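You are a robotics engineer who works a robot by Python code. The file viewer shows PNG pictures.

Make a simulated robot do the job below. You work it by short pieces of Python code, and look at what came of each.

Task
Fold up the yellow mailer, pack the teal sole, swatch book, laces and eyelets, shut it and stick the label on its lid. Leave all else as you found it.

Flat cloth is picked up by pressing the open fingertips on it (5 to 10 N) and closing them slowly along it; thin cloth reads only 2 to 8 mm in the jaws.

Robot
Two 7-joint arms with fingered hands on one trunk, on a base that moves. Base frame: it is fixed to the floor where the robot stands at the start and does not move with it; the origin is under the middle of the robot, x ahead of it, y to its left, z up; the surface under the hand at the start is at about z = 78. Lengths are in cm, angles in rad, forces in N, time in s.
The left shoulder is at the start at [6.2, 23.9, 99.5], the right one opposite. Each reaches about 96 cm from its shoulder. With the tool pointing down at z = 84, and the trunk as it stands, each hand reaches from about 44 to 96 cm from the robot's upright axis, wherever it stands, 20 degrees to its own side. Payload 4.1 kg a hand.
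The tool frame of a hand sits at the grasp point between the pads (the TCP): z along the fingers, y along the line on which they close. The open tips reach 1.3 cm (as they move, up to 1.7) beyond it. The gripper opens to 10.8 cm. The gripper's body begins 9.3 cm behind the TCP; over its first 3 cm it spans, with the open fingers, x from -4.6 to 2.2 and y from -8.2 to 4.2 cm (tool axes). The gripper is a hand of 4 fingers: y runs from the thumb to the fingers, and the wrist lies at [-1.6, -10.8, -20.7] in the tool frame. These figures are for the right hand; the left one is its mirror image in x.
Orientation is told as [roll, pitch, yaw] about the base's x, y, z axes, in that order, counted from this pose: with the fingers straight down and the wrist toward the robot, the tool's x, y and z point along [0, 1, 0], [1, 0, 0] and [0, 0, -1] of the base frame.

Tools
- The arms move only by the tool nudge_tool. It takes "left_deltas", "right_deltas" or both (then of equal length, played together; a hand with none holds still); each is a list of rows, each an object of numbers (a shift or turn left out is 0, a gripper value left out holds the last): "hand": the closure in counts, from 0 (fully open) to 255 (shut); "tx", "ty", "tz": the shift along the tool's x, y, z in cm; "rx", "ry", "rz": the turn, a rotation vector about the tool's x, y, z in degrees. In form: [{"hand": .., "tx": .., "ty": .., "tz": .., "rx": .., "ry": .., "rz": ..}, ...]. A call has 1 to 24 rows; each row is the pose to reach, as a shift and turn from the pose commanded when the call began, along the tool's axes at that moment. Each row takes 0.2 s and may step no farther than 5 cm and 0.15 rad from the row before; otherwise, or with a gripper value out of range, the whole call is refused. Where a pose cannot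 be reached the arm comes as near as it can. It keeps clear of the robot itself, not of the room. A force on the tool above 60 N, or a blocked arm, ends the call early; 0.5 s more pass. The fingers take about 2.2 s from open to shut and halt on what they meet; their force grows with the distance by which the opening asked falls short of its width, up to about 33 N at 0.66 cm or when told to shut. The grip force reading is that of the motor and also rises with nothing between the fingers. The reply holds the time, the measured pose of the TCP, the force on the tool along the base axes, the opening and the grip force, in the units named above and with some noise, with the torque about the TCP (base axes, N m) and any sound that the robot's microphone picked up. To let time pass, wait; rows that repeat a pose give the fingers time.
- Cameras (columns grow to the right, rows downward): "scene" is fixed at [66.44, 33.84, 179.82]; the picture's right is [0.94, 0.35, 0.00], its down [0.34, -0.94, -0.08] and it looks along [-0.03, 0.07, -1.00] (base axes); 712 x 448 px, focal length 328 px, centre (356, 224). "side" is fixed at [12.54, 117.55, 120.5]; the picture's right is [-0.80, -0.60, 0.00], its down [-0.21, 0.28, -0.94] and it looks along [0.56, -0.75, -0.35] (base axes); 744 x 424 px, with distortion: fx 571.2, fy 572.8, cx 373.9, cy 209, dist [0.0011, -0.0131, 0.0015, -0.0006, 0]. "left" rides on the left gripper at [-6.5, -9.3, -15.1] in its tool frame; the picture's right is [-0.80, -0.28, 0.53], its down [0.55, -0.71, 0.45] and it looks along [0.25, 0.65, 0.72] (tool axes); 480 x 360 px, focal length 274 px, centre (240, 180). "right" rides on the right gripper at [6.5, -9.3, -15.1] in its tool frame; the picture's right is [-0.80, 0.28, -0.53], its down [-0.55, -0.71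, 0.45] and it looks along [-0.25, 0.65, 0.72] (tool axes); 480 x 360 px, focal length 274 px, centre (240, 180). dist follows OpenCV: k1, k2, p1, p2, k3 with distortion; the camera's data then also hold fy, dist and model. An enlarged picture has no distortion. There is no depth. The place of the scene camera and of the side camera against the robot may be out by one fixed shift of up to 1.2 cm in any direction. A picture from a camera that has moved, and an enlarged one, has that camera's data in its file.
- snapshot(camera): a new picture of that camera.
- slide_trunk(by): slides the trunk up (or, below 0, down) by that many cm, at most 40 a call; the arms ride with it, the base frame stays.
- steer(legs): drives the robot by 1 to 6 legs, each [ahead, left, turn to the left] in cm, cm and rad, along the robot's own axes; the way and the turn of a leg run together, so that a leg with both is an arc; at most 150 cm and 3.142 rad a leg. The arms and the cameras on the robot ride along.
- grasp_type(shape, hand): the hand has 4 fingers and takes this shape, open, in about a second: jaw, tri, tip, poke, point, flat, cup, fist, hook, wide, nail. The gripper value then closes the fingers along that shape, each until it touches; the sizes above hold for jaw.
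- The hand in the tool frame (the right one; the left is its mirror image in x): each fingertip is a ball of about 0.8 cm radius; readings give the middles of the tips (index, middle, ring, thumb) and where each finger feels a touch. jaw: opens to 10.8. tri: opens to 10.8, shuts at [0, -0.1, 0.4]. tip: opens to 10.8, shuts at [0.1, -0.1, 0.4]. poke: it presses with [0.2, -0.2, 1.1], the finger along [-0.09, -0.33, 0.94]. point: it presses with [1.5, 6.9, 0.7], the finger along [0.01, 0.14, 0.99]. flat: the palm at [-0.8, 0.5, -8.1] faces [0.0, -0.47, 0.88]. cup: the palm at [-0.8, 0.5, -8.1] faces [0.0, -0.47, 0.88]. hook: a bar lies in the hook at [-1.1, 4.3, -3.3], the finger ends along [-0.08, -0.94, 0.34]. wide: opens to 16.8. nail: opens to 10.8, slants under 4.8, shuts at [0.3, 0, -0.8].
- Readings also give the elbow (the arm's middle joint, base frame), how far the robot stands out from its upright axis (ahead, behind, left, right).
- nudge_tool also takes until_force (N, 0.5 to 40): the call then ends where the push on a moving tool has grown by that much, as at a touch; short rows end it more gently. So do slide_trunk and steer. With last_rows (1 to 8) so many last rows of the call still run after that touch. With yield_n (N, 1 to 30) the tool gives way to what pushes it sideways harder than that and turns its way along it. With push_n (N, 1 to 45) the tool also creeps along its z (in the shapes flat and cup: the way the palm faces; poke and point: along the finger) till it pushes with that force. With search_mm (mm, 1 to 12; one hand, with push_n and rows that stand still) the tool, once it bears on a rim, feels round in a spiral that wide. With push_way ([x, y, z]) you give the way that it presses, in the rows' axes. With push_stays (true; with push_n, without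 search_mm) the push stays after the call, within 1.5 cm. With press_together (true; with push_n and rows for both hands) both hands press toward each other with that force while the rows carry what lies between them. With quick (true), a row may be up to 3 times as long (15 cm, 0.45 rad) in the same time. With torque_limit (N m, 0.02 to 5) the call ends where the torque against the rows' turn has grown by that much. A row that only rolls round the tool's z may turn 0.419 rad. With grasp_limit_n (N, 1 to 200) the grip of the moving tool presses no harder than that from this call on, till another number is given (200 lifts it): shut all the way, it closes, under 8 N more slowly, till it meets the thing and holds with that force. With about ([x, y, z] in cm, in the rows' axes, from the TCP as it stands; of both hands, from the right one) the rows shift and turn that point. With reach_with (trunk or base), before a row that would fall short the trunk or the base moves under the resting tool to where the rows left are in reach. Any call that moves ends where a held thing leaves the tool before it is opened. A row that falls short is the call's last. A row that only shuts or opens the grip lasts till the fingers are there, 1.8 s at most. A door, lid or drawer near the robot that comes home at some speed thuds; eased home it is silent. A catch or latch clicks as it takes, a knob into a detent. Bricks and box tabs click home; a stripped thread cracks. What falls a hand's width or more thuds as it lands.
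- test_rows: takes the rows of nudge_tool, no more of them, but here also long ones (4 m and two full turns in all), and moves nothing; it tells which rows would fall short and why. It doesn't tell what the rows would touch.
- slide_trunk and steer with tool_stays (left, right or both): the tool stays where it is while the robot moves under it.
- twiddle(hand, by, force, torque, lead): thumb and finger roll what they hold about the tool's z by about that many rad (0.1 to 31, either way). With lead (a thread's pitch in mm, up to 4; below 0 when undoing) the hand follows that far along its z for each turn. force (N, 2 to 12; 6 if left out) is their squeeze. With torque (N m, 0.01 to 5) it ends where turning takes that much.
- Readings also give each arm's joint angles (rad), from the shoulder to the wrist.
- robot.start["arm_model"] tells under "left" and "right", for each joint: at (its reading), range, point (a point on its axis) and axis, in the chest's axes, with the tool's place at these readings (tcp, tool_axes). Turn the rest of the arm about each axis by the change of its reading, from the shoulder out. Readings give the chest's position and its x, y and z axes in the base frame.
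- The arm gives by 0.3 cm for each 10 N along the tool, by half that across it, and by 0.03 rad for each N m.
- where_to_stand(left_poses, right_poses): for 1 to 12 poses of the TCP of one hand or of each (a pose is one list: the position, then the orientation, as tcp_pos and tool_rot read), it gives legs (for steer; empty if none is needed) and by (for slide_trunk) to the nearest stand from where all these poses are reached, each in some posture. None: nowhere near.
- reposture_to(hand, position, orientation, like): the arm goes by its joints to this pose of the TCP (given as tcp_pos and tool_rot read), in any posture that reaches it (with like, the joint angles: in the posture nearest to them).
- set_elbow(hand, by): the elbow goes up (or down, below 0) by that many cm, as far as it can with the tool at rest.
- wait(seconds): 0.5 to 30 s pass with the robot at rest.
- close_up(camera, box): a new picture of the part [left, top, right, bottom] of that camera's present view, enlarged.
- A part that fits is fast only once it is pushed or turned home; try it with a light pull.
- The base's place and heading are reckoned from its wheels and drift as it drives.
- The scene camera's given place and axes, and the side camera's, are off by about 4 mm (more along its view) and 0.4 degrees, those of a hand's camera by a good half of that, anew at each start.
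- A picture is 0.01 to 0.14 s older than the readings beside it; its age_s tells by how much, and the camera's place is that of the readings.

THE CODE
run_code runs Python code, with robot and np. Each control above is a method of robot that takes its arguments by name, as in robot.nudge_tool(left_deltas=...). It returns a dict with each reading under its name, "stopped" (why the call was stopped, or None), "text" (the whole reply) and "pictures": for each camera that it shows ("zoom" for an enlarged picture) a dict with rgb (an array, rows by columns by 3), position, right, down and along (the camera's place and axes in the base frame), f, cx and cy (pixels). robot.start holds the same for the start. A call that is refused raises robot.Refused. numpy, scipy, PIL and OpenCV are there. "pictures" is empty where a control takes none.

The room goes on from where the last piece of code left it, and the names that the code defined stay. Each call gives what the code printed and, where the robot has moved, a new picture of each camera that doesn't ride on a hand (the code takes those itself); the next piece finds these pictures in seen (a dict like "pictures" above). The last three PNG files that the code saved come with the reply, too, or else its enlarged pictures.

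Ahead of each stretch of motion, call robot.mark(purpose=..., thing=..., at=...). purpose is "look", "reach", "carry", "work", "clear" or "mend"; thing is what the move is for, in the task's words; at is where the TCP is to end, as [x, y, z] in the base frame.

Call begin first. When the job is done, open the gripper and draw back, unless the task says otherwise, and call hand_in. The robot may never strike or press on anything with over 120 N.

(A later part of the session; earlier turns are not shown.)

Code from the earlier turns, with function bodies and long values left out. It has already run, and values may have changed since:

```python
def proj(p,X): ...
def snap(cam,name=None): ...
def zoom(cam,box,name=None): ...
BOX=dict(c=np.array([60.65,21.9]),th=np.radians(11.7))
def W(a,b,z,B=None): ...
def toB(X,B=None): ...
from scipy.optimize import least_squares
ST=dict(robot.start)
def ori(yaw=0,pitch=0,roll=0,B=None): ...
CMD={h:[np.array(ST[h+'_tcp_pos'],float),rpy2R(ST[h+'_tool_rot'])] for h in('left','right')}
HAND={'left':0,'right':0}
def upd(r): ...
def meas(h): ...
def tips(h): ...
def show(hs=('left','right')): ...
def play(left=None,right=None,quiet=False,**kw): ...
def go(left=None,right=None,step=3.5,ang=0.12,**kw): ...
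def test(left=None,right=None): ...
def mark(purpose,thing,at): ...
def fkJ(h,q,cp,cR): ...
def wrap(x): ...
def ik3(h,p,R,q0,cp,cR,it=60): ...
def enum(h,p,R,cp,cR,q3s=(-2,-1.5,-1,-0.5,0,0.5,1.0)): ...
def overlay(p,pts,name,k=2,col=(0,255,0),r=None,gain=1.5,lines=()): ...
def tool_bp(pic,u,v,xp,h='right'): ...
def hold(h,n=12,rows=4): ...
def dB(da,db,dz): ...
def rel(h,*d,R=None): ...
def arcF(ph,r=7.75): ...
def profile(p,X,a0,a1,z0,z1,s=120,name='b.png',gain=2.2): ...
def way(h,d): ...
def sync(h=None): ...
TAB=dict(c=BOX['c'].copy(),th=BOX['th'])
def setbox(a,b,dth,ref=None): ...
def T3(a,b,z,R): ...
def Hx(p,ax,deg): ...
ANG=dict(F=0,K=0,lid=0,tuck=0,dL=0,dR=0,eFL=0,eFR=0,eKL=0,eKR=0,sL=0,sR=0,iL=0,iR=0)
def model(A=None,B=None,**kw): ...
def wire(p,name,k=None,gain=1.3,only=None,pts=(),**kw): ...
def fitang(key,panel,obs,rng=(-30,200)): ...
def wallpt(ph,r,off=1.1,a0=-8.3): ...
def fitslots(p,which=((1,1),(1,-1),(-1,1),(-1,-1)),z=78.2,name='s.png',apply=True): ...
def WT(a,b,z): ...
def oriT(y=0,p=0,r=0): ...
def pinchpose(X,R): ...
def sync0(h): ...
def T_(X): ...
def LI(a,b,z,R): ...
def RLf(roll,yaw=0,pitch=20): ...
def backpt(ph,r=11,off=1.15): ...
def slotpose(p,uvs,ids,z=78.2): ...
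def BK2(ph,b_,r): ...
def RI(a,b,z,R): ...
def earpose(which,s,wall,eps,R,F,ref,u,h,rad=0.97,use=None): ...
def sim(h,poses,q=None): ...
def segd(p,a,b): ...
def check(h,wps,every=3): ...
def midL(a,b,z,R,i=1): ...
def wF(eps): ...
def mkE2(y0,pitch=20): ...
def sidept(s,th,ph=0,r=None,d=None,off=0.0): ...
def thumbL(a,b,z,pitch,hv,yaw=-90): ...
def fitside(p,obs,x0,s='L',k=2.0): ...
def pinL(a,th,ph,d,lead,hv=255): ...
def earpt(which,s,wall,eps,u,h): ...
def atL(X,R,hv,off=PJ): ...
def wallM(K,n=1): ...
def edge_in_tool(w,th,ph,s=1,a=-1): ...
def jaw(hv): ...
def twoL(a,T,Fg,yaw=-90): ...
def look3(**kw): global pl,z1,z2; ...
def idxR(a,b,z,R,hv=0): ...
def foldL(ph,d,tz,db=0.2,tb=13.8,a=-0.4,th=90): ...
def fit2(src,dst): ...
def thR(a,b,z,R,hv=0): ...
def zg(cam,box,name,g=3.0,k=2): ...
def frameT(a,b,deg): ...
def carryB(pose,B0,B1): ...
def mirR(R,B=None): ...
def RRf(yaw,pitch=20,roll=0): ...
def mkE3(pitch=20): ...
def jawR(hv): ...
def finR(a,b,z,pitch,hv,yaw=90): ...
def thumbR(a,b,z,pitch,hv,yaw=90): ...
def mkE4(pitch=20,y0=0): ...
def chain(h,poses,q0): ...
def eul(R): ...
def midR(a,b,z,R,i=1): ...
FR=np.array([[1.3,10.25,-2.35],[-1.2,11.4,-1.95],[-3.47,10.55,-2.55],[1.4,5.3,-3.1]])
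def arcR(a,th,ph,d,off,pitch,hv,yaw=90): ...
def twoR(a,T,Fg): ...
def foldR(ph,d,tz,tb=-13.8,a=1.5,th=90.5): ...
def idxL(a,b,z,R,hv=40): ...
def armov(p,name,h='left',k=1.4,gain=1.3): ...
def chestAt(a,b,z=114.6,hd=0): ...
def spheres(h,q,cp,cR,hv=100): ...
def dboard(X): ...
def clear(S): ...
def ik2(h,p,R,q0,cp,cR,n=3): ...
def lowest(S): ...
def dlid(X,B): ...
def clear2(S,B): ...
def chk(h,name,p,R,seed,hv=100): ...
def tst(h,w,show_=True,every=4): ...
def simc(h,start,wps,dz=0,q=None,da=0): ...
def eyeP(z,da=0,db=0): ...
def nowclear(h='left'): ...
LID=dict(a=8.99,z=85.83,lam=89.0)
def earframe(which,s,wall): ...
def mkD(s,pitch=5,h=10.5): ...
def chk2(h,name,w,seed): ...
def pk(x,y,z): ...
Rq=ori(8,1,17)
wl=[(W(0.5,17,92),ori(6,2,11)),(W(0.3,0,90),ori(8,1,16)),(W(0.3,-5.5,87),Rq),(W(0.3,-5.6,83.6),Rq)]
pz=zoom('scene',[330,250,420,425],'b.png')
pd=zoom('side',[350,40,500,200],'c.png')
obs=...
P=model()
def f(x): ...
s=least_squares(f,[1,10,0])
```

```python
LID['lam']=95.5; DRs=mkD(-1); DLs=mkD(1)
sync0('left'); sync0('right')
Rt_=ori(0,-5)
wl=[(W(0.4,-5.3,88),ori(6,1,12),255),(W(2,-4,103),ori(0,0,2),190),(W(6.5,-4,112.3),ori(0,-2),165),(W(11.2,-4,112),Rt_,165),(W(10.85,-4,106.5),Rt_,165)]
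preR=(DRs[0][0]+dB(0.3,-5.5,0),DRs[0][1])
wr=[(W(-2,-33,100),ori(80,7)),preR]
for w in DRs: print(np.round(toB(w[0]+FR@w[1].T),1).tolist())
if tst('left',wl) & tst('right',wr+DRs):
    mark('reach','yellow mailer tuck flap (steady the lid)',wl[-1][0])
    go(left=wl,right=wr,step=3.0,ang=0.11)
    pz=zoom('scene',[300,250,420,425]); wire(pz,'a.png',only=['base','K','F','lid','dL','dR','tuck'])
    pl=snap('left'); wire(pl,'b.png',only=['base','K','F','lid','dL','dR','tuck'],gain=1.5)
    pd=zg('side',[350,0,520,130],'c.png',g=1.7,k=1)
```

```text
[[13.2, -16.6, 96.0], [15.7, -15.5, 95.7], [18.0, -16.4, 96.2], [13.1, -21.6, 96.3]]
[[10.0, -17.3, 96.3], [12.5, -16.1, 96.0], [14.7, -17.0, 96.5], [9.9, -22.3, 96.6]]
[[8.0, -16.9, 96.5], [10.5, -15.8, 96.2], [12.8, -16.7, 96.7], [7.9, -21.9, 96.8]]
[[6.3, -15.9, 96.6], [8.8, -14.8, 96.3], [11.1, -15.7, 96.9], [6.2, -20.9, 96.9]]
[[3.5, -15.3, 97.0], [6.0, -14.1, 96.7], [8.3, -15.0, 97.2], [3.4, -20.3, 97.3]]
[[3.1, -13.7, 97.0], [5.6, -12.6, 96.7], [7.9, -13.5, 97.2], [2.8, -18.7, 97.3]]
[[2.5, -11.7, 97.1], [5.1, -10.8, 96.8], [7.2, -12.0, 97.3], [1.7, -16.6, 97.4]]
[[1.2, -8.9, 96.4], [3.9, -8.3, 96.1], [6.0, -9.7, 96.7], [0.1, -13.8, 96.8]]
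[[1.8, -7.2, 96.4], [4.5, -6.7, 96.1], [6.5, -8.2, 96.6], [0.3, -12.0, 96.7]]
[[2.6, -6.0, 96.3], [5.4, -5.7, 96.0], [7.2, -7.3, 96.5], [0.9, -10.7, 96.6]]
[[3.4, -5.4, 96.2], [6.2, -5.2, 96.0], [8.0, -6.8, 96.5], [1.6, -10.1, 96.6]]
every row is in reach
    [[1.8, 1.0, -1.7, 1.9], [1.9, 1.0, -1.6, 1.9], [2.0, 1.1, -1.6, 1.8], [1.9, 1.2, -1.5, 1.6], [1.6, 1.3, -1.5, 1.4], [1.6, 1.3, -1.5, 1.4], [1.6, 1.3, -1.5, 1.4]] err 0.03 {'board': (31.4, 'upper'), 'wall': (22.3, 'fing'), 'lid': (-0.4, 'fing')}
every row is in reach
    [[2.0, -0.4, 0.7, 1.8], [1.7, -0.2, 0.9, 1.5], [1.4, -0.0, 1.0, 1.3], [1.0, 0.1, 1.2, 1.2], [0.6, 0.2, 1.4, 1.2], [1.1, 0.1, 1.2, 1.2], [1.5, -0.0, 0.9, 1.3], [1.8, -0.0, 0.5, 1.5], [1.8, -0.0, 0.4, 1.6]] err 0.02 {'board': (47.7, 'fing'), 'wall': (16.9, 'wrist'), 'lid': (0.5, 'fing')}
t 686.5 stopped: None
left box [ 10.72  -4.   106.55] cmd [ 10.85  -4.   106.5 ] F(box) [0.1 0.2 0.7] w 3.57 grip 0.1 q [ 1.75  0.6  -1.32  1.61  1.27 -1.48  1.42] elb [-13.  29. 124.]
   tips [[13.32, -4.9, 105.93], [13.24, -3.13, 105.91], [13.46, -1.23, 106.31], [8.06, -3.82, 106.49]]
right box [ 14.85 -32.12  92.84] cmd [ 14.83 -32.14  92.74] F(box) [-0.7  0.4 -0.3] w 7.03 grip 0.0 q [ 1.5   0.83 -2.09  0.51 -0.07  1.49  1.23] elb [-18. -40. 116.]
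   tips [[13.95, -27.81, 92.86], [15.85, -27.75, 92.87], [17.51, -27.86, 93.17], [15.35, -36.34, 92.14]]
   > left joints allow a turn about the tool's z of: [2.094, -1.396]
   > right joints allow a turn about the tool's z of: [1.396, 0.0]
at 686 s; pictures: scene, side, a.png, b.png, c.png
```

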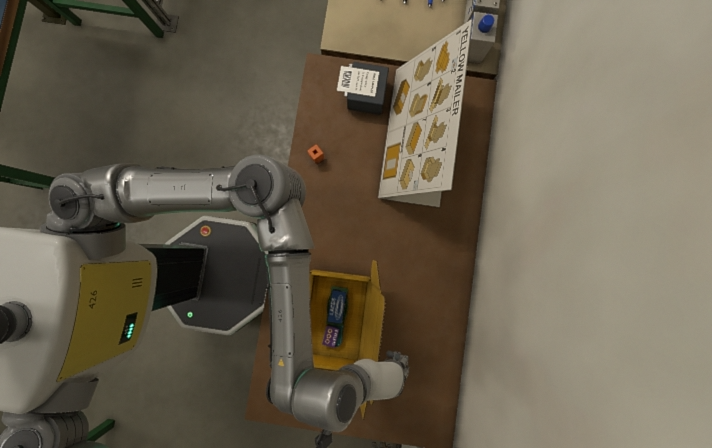

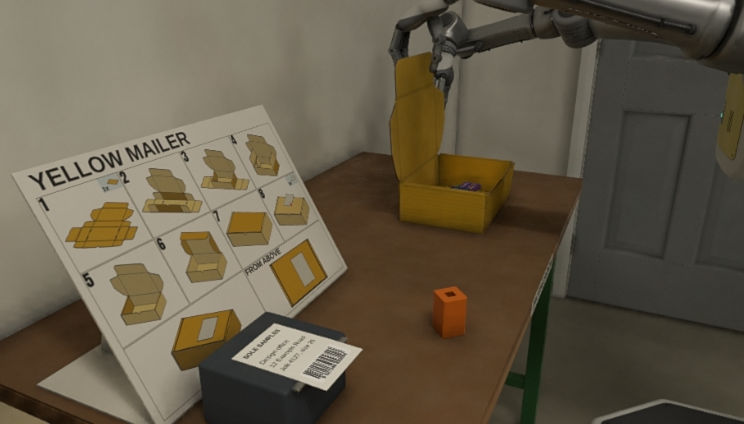

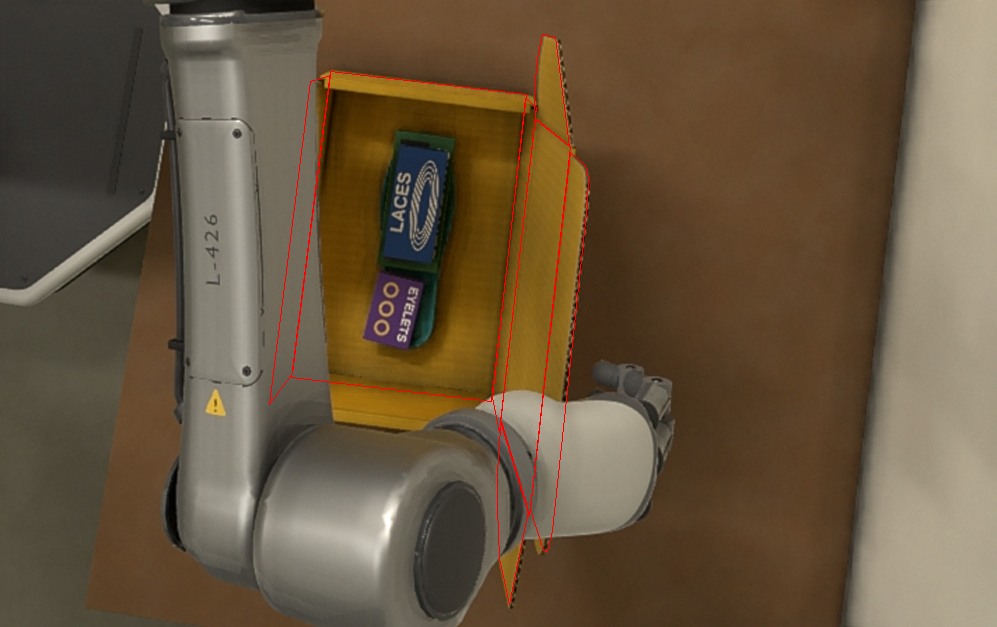

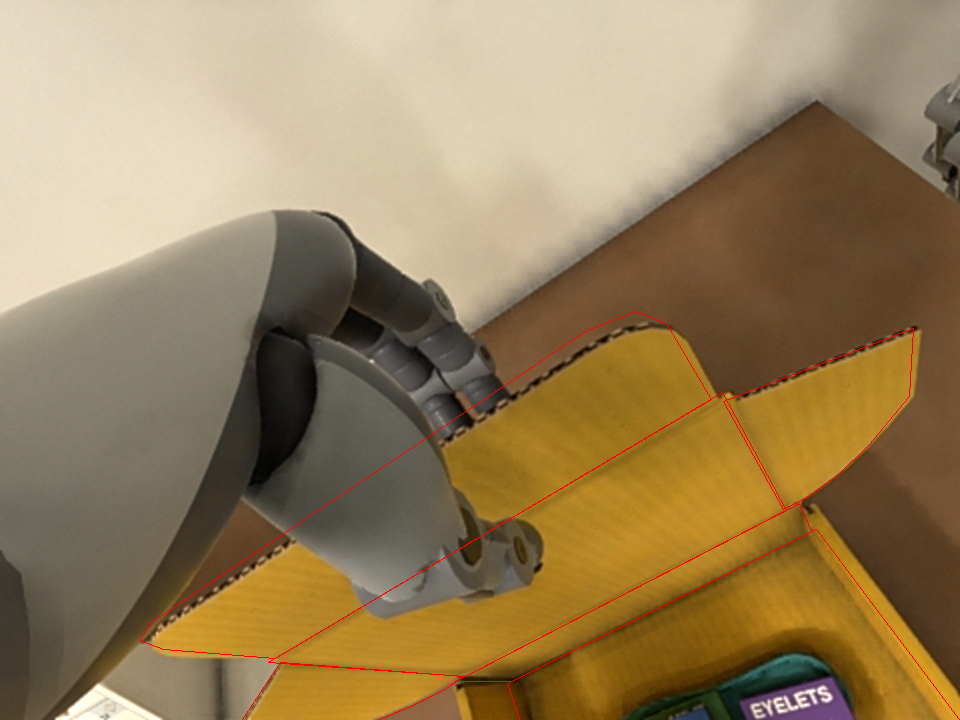

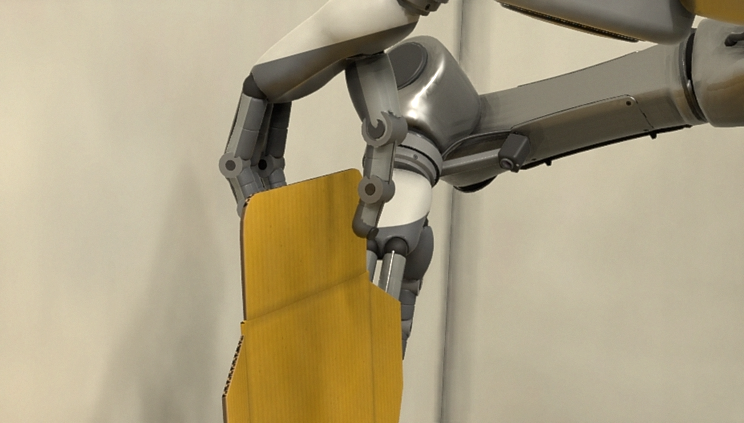

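```python
mark('work','yellow mailer tuck flap (steady the lid)',CMD['left'][0])
pL0=CMD['left'][0].copy()
play(left=[(pL0,Rt_,255)]*3+[(pL0+[0,0,-0.12],Rt_,255)],grasp_limit_n=200)
r=robot.grasp_type(shape='flat',hand='right'); upd(r); HAND['right']=0
mark('work','yellow mailer right dust flap',DRs[-1][0])
go(right=[DRs[0]],step=2.0,quiet=True)
go(right=DRs[1:4],step=0.8,ang=0.05); show(['left'])
pl=snap('left'); wire(pl,'b.png',only=['base','K','F','lid','dR','tuck'],gain=1.5,dR=50,pts=tips('right'))
pz=zoom('scene',[300,250,420,425]); wire(pz,'a.png',only=['base','K','F','lid','dL','dR','tuck'],dR=50)
```

```text
t 689.2 stopped: None
left box [ 10.95  -3.93 106.53] cmd [ 10.85  -4.   106.38] F(box) [0.5 0.6 1.6] w 0.0 grip 32.5 q [ 1.75  0.6  -1.32  1.61  1.26 -1.47  1.42] elb [-13.  29. 124.]
   tips [[11.39, -4.68, 106.18], [11.41, -3.17, 106.07], [11.29, -1.24, 106.36], [10.23, -4.01, 106.42]]
   > left_touch: [[-0.77, 0.12, 0.3], [0.81, -0.03, 0.5], [2.73, -0.13, 0.12], [-0.07, -0.33, 0.19]]
   > left joints allow a turn about the tool's z of: [2.094, -1.396]
t 693.7 stopped: None
right box [  7.61 -25.86  93.32] cmd [  7.65 -25.95  93.4 ] F(box) [ 2.3 -2.3 -0.7] w 10.36 grip 0.1 q [ 1.66  1.08 -2.07  1.21 -0.2   1.09  1.38] elb [-23. -47. 123.]
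   tips [[6.5, -16.15, 96.61], [8.73, -14.66, 96.35], [11.22, -15.54, 96.82], [6.23, -20.8, 96.71]]
   > left_touch: [[-0.55, -0.1, 0.14], [1.05, -0.04, 0.43], [2.7, 0.38, -0.05], [-0.2, -0.45, 0.3]]
   > right_touch: [[1.65, 10.74, -2.25], -, -, -]
   > right joints allow a turn about the tool's z of: [1.222, -5.061]
t 693.7 stopped: None
left box [ 10.92  -3.8  106.34] cmd [ 10.85  -4.   106.38] F(box) [-1.8  2.2  0.8] w 0.0 grip 33.1 q [ 1.75  0.6  -1.32  1.6   1.27 -1.47  1.41] elb [-13.  29. 124.]
   tips [[11.15, -4.41, 105.99], [11.35, -2.79, 105.8], [11.66, -1.15, 106.2], [10.0, -3.9, 106.11]]
   > left_touch: [[-0.55, -0.1, 0.14], [1.05, -0.04, 0.43], [2.7, 0.38, -0.05], [-0.2, -0.45, 0.3]]
   > right_touch: [[1.65, 10.74, -2.25], -, -, -]
   > right joints allow a turn about the tool's z of: [1.222, -5.061]
at 694 s; pictures: scene, side, b.png, a.png
```

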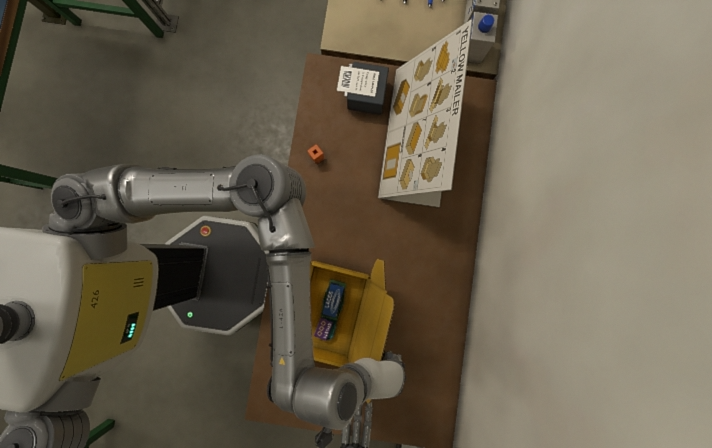

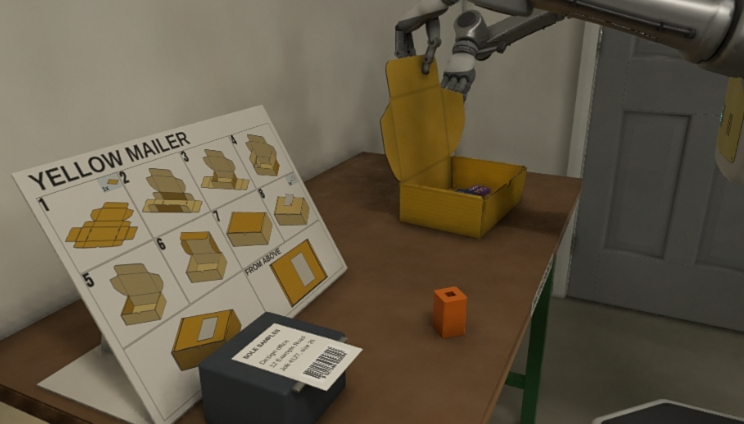

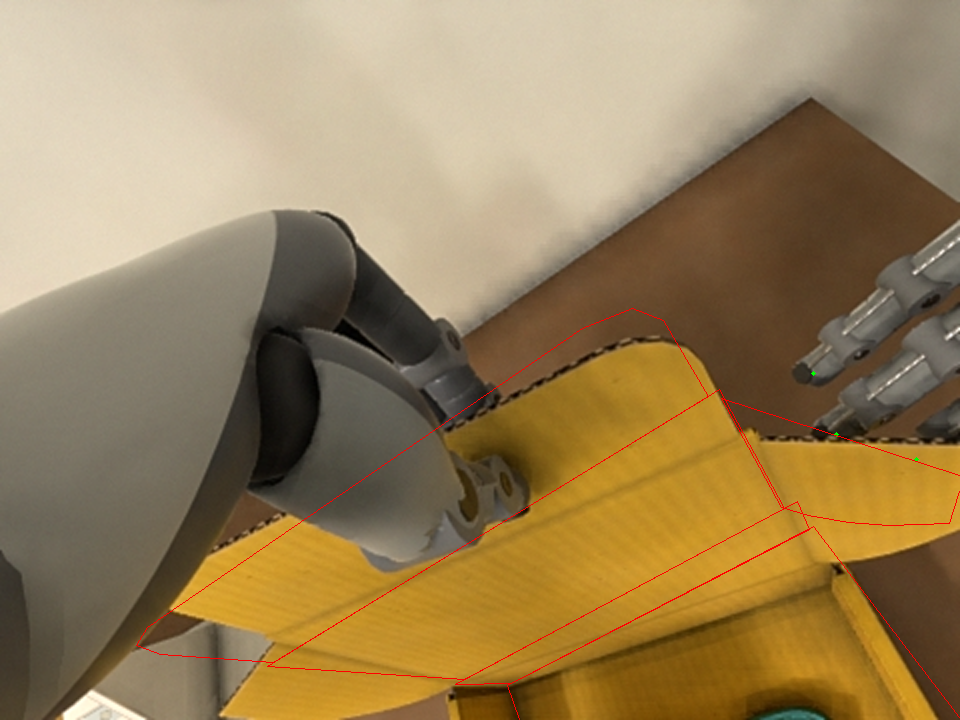

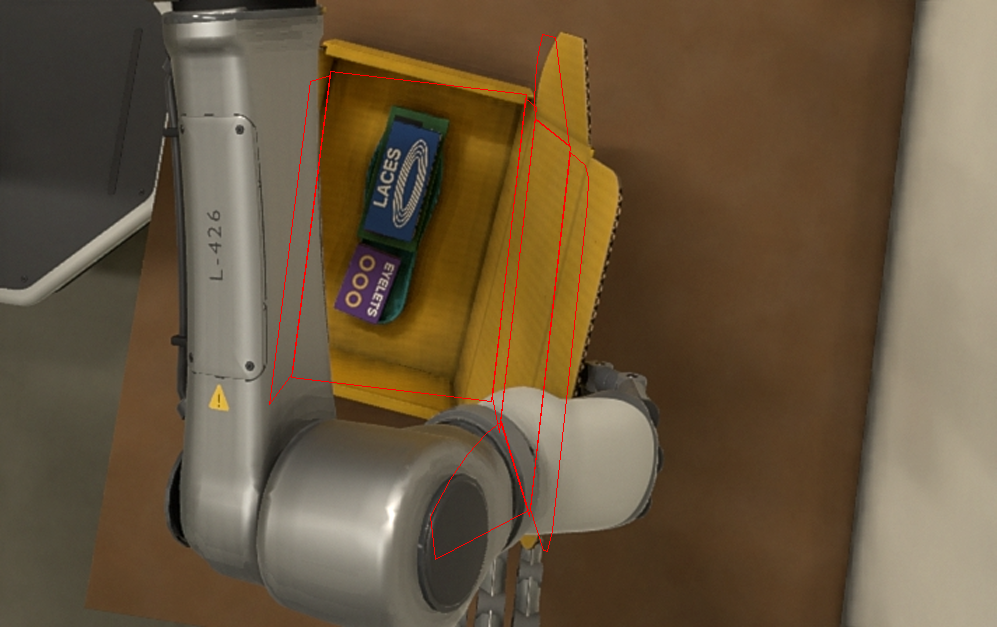

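```python
def fitall(obs,keys,box=True,apply=True,prior=0.02):
    """obs: (picture, panel, corner index, (u,v)); picks in the picture's own pixels"""
    Bs=dict(BOX); x0=[ANG[k] for k in keys]
    def mk(x):
        B=dict(c=W(x[0],x[1],0,Bs)[:2],th=Bs['th']+np.radians(x[2])) if box else Bs
        return B,dict(zip(keys,x[3:]))
    def f(x):
        B,kw=mk(x); P=model(B=B,**kw); o=[]
        for p,n,i,uv in obs:
            d=(P[n][i]-p['position'])@np.array(p['along']); o+=list((proj(p,P[n][i])-uv)*d/p['f'])
        return np.r_[o,prior*0.1*(x[3:]-x0),1e-4*x[:3]]
    s=least_squares(f,np.r_[0,0,0,x0]); B,kw=mk(s.x)
    print('shift',np.round(s.x[:3],2),{k:round(v,1) for k,v in kw.items()},'res cm',np.round(s.fun[:2*len(obs)],2))
    if apply: BOX.update(B); ANG.update(kw); print('BOX',T_(np.r_[BOX['c'],0])[:2],round(np.degrees(BOX['th']-TAB['th']),1))
k=1.4
obs=[(pz,'sL',1,(328/k,41/k)),(pz,'sL',2,(530/k,91/k)),(pz,'dL',5,(583/k,38/k)),(pz,'lid',2,(594/k,154/k)),(pz,'base',3,(455/k,380/k)),
     (pl,'lid',3,(752/2,430/2)),(pl,'lid',0,(832/2,563/2)),(pl,'lid',2,(273/2,641/2)),(pl,'dL',5,(222/2,714/2))]
fitall(obs,['lid','dL','K'])
pr=snap('right'); pd=zoom('side',[350,30,540,250])
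wire(pz,'a.png',only=['base','K','F','lid','dL','dR','tuck','sL','sR'],dR=30); wire(pd,'b.png',only=['base','K','F','lid','dL','dR','tuck'],dR=30); wire(pr,'c.png',only=['base','K','F','lid','dL','dR','tuck'],dR=30,gain=1.7,pts=tips('right'))
```

```text
shift [-1.58  1.69 -7.93] {'lid': np.float64(-9.9), 'dL': np.float64(12.5), 'K': np.float64(88.0)} res cm [-0.33  0.13  0.26  0.53 -0.07  0.07 -0.19 -0.33 -0.3   0.72 -0.11  0.17 -0.8   0.48 -0.2  -0.33 -0.11 -0.06]
BOX [ 3.25 -7.36] -6.1
at 694 s; pictures: a.png, b.png, c.png
```

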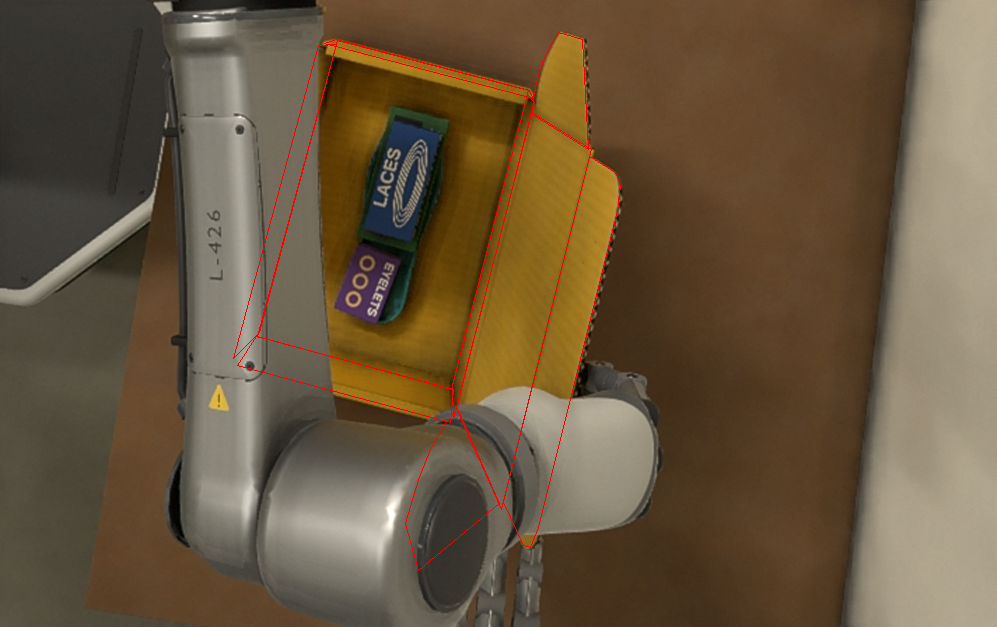

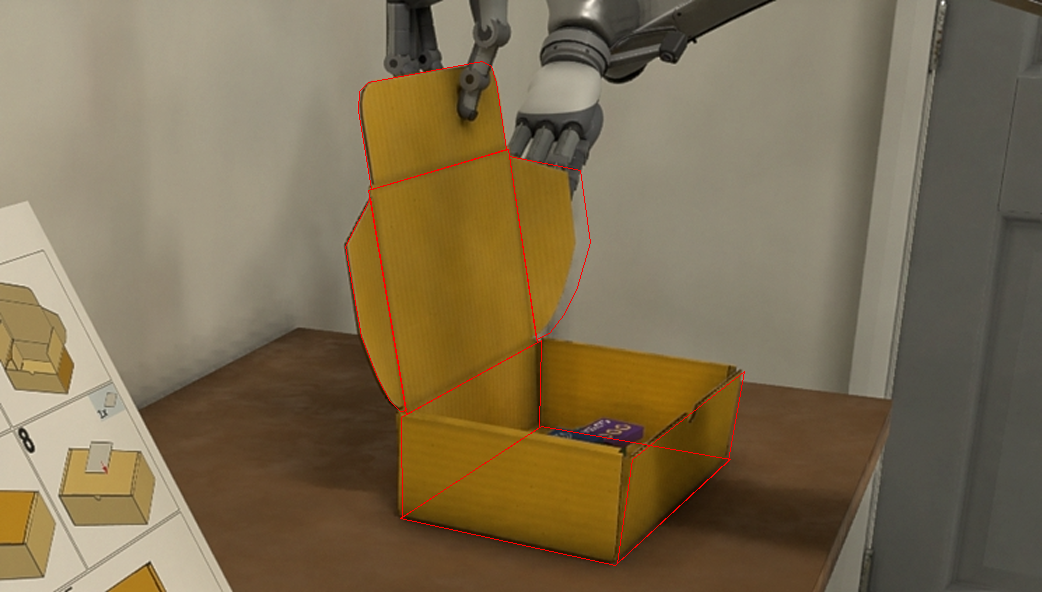

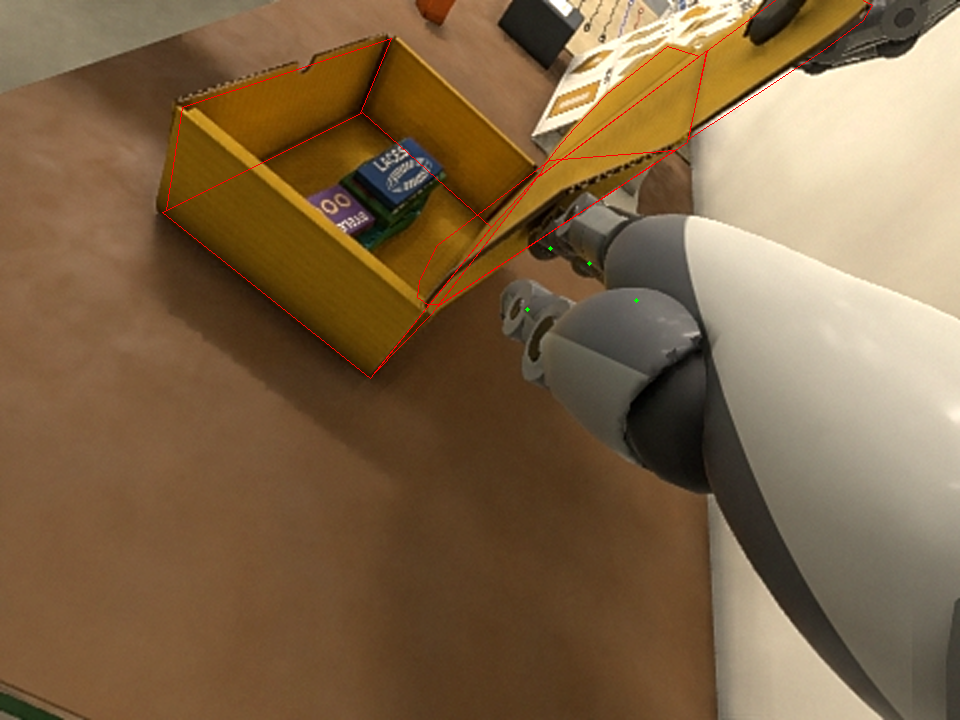

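```python
pl_=toB(meas('left')[0]); hinge=np.array([8.9,85.85]); v=pl_[[0,2]]-hinge; rr=np.linalg.norm(v); print(pl_,rr,np.degrees(np.arctan2(v[1],-v[0])))
print('R tips',np.round(toB(tips('right')),2))
lam=88.5; LID.update(a=8.9,lam=lam); DRs=mkD(-1)
Lp=(W(hinge[0]-rr*np.cos(np.radians(lam)),pl_[1],hinge[1]+rr*np.sin(np.radians(lam))),ori(7,1))
Rk=earpose('D',-1,0,12,RRf(4,5),FR,0,5.9,10.5)
sync0('left'); sync0('right')
mark('work','yellow mailer lid (steady it)',Lp[0])
go(left=[Lp],right=[Rk],step=0.8,ang=0.04)
r=robot.nudge_tool(left_deltas=[{'tz':0.0}]*4,push_n=10,push_stays=True); upd(r); show(['left'])
pz=zoom('scene',[280,240,420,425]); wire(pz,'a.png',only=['base','K','F','lid','dL','dR','tuck','sL','sR'],dR=12,lid=3.5)
pd=zoom('side',[350,30,540,250]); wire(pd,'b.png',only=['base','K','F','lid','dL','dR','tuck'],dR=12,lid=3.5)
```

```text
[ 13.13508201  -3.7130988  106.34      ] 20.923097754389715 101.6780304530673
R tips [[ 10.46 -16.55  96.61]
 [ 12.46 -14.77  96.35]
 [ 15.05 -15.3   96.82]
 [ 10.83 -21.2   96.71]]
t 696.4 stopped: None
left box [  8.3   -3.75 106.68] cmd [  8.35  -3.71 106.77] F(box) [-0.8 -0.4 -1.2] w 0.0 grip 32.8 q [ 1.74  0.68 -1.34  1.88  1.15 -1.52  1.62] elb [-16.  28. 125.]
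   tips [[8.76, -4.39, 106.32], [8.72, -2.6, 106.23], [8.64, -0.96, 106.66], [7.46, -3.91, 106.4]]
right box [  8.82 -27.53  93.2 ] cmd [  8.95 -27.65  93.08] F(box) [ 1.  -0.5  0.1] w 0.0 grip 0.1 q [ 1.69  1.25 -2.09  1.49 -0.26  0.83  1.54] elb [-18. -55. 125.]
   tips [[8.29, -17.02, 97.57], [10.65, -16.42, 96.24], [13.08, -17.45, 96.69], [7.77, -22.39, 96.6]]
   > left_touch: [[-0.62, 0.1, 0.31], [1.09, 0.01, 0.39], [2.84, 0.14, -0.13], [-0.08, -0.32, 0.23]]
   > right_touch: [[2.11, 9.47, -5.04], -, -, -]
   > left joints allow a turn about the tool's z of: [2.793, -1.92]
   > right joints allow a turn about the tool's z of: [0.873, -5.061]
t 697.6 stopped: None
left box [  8.37  -3.88 106.46] cmd [  8.35  -3.71 106.77] F(box) [-0.8  1.6 11. ] w 0.0 grip 33.2 q [ 1.74  0.67 -1.34  1.88  1.14 -1.51  1.62] elb [-16.  28. 125.]
   tips [[9.0, -4.64, 106.05], [8.76, -2.82, 106.08], [8.55, -1.11, 106.51], [7.53, -4.04, 106.18]]
   > left_mean force: [-0.91, 2.15, 6.98]
   > left_still pressing with: 10
   > left_touch: [[-0.92, 0.0, 0.3], [1.0, 0.0, 0.34], [2.76, 0.14, -0.07], [-0.07, -0.28, 0.33]]
   > right_mean force: [1.38, 0.19, 0.59]
   > right_touch: [[2.03, 9.07, -3.9], -, -, -]
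   > left joints allow a turn about the tool's z of: [2.793, -1.92]
at 698 s; pictures: scene, side, a.png, b.png
```

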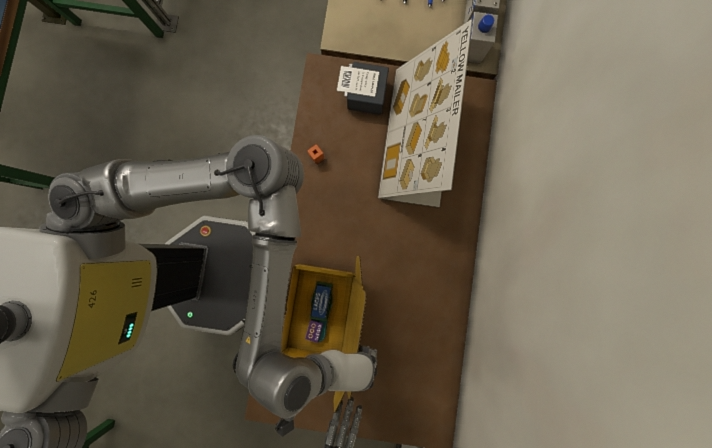

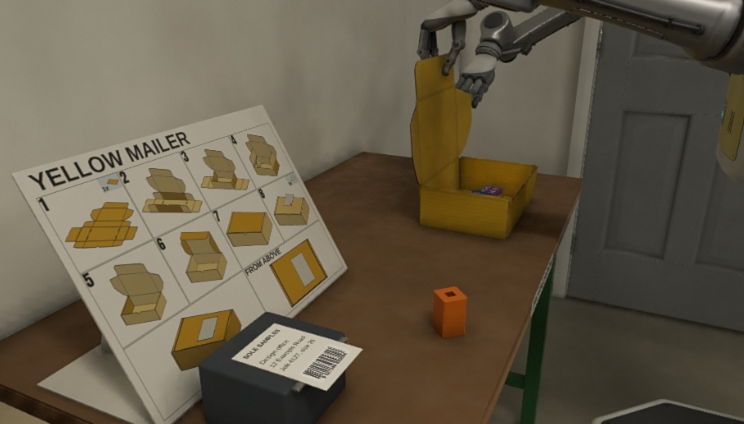

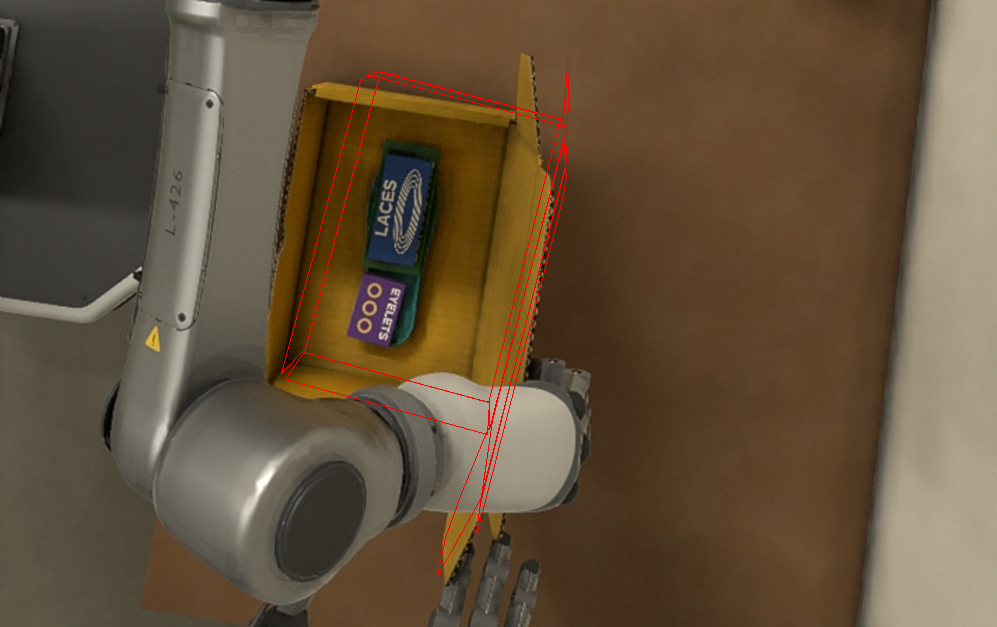

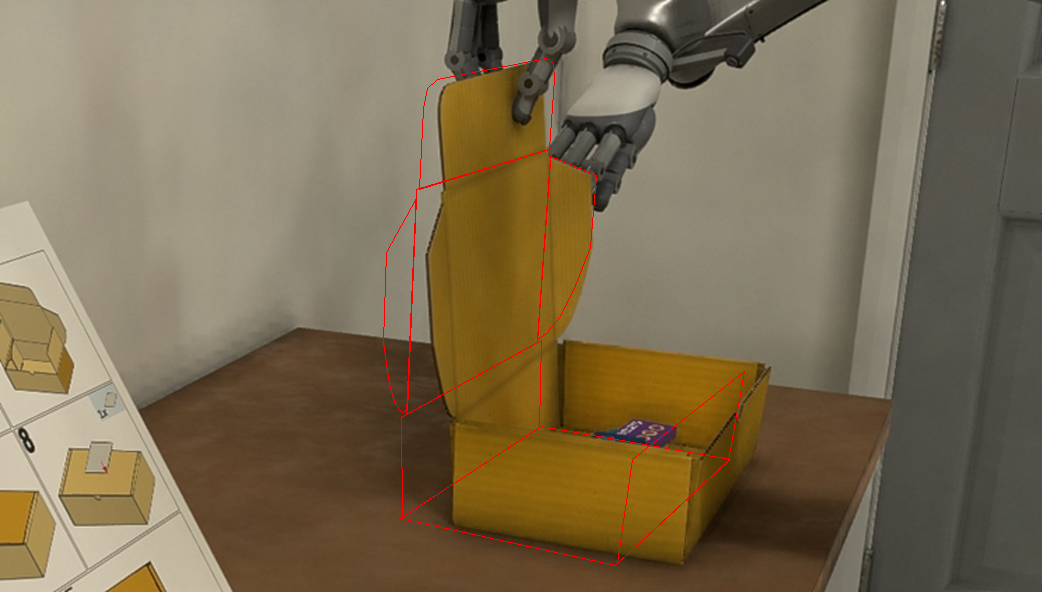

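```python
k=1.4
obs=[(pz,'sL',1,(316/k,85/k)),(pz,'dL',5,(531/k,55/k)),(pz,'lid',2,(541/k,166/k)),(pz,'dR',5,(446/k,583/k)),
     (pd,'base',1,(685/k,562/k)),(pd,'base',2,(455/k,525/k)),(pd,'lid',2,(443/k,193/k)),(pd,'dL',5,(428/k,256/k)),(pd,'dR',5,(594/k,175/k)),(pd,'F',3,(771/k,368/k))]
ANG.update(K=86,lid=-1,dR=5)
fitall(obs,['lid','dL','dR'])
wire(pz,'a.png',only=['base','K','F','lid','dL','dR','tuck','sL','sR']); wire(pd,'b.png',only=['base','K','F','lid','dL','dR','tuck'])
pr=snap('right'); wire(pr,'c.png',only=['base','K','F','lid','dL','dR','tuck'],gain=1.7,pts=tips('right'))
print('R tips',np.round(toB(tips('right')),2),'L',np.round(toB(meas('left')[0]),2)); print(np.round(toB(model()['dR']),1)); print(ST['right_fingertips'])
```

```text
shift [-2.89 -1.33  5.39] {'lid': np.float64(-1.3), 'dL': np.float64(12.1), 'dR': np.float64(13.4)} res cm [-0.21  0.2  -0.07  0.21 -0.09 -0.41 -0.21  0.15 -0.21  0.3  -0.12  0.1  -0.11 -0.06 -0.09 -0.17 -0.16 -0.18  0.07 -0.04]
BOX [ 0.23 -8.37] -0.7
R tips [[  9.57 -17.13  96.55]
 [ 12.09 -16.35  96.2 ]
 [ 14.41 -17.61  96.65]
 [  8.65 -22.02  96.56]] L [ 10.97  -3.6  106.46]
[[  9.  -11.6  86.2]
 [  8.7 -13.   86.5]
 [  8.4 -14.8  87.7]
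 [  8.2 -16.5  89.7]
 [  8.1 -18.4  93.2]
 [  8.6 -18.4  99.4]
 [ 10.5 -11.6 101.7]]
[[1.3, 10.29, -2.49], [-1.06, 11.43, -2.05], [-3.55, 10.61, -2.59], [1.41, 5.33, -2.94]]
at 698 s; pictures: a.png, b.png, c.png
```

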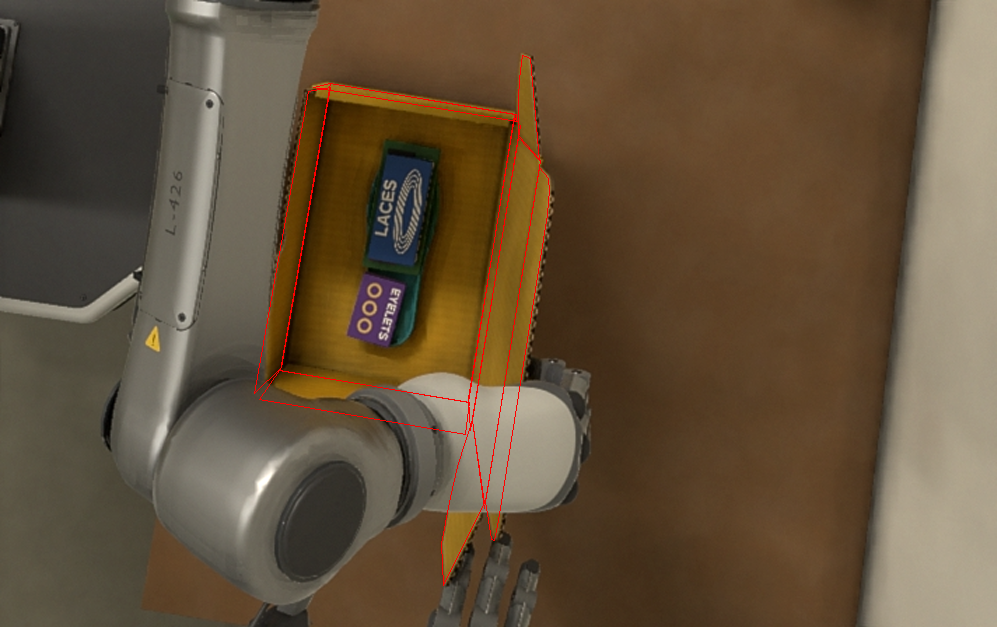

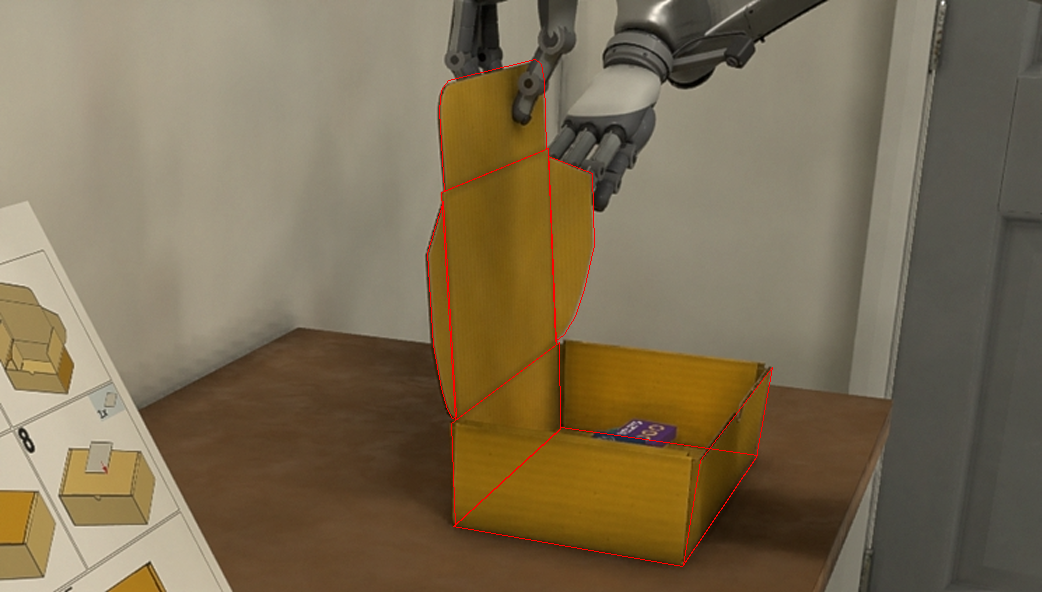

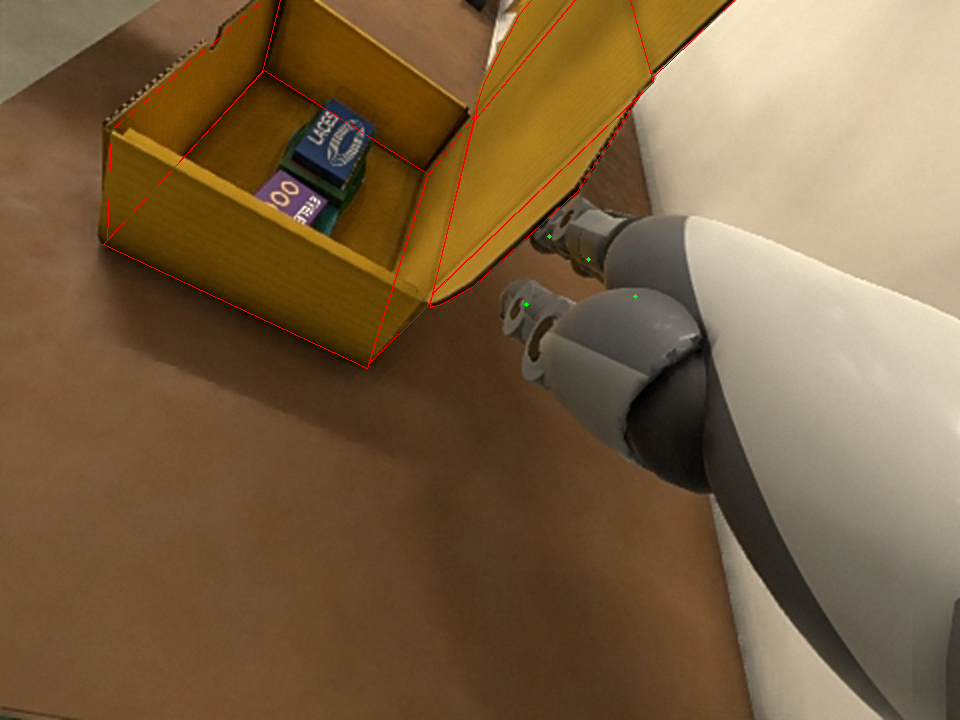

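```python
LID.update(a=8.99,lam=95.3); DRs=mkD(-1)
r=robot.nudge_tool(left_deltas=[{'tz':0.0}]*3,push_n=15,push_stays=True); upd(r)
mark('work','yellow mailer right dust flap',DRs[-1][0])
E=[earpose('D',-1,0,e,RRf(y,5),FR,0,u,10.5) for e,y,u in[(28,5,5.6),(45,1,5.6),(58,0,5.3)]]
go(right=E,step=0.6,ang=0.04); show(['left'])
pz=zoom('scene',[280,240,420,425]); wire(pz,'a.png',only=['base','K','F','lid','dL','dR','tuck','sL','sR'],dR=58)
pd=zoom('side',[350,30,540,250]); wire(pd,'b.png',only=['base','K','F','lid','dL','dR','tuck'],dR=58)
pl=snap('left'); wire(pl,'c.png',only=['base','K','F','lid','dR','tuck'],gain=1.5,dR=58,pts=tips('right'))
```

```text
t 700.5 stopped: None
right box [  7.06 -25.18  93.57] cmd [  7.3  -25.24  93.42] F(box) [ 1.2 -2.2  0.1] w 10.38 grip 0.1 q [ 1.69  1.23 -2.07  1.51 -0.28  0.92  1.47] elb [-20. -52. 125.]
   tips [[5.6, -15.15, 97.08], [8.16, -13.99, 96.66], [10.64, -14.86, 97.11], [5.67, -20.14, 96.99]]
   > left_still pressing with: 15
   > left_touch: [[-0.91, -0.01, 0.29], [1.01, 0.05, 0.22], [2.75, 0.25, -0.14], [-0.09, -0.33, 0.27]]
   > right_touch: [[2.03, 11.19, -2.53], -, -, -]
   > right joints allow a turn about the tool's z of: [0.873, -5.061]
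t 700.5 stopped: None
left box [ 10.95  -3.58 106.28] cmd [ 10.97  -3.43 106.77] F(box) [ 0.8  2.5 13.7] w 0.0 grip 32.8 q [ 1.74  0.68 -1.34  1.88  1.14 -1.51  1.62] elb [-10.  31. 125.]
   tips [[11.47, -4.56, 105.91], [11.45, -2.56, 105.9], [11.56, -0.78, 106.35], [10.1, -3.66, 105.99]]
   > left_still pressing with: 15
   > left_touch: [[-0.91, -0.01, 0.29], [1.01, 0.05, 0.22], [2.75, 0.25, -0.14], [-0.09, -0.33, 0.27]]
   > right_touch: [[2.03, 11.19, -2.53], -, -, -]
   > right joints allow a turn about the tool's z of: [0.873, -5.061]
at 700 s; pictures: scene, side, a.png, b.png, c.png
```

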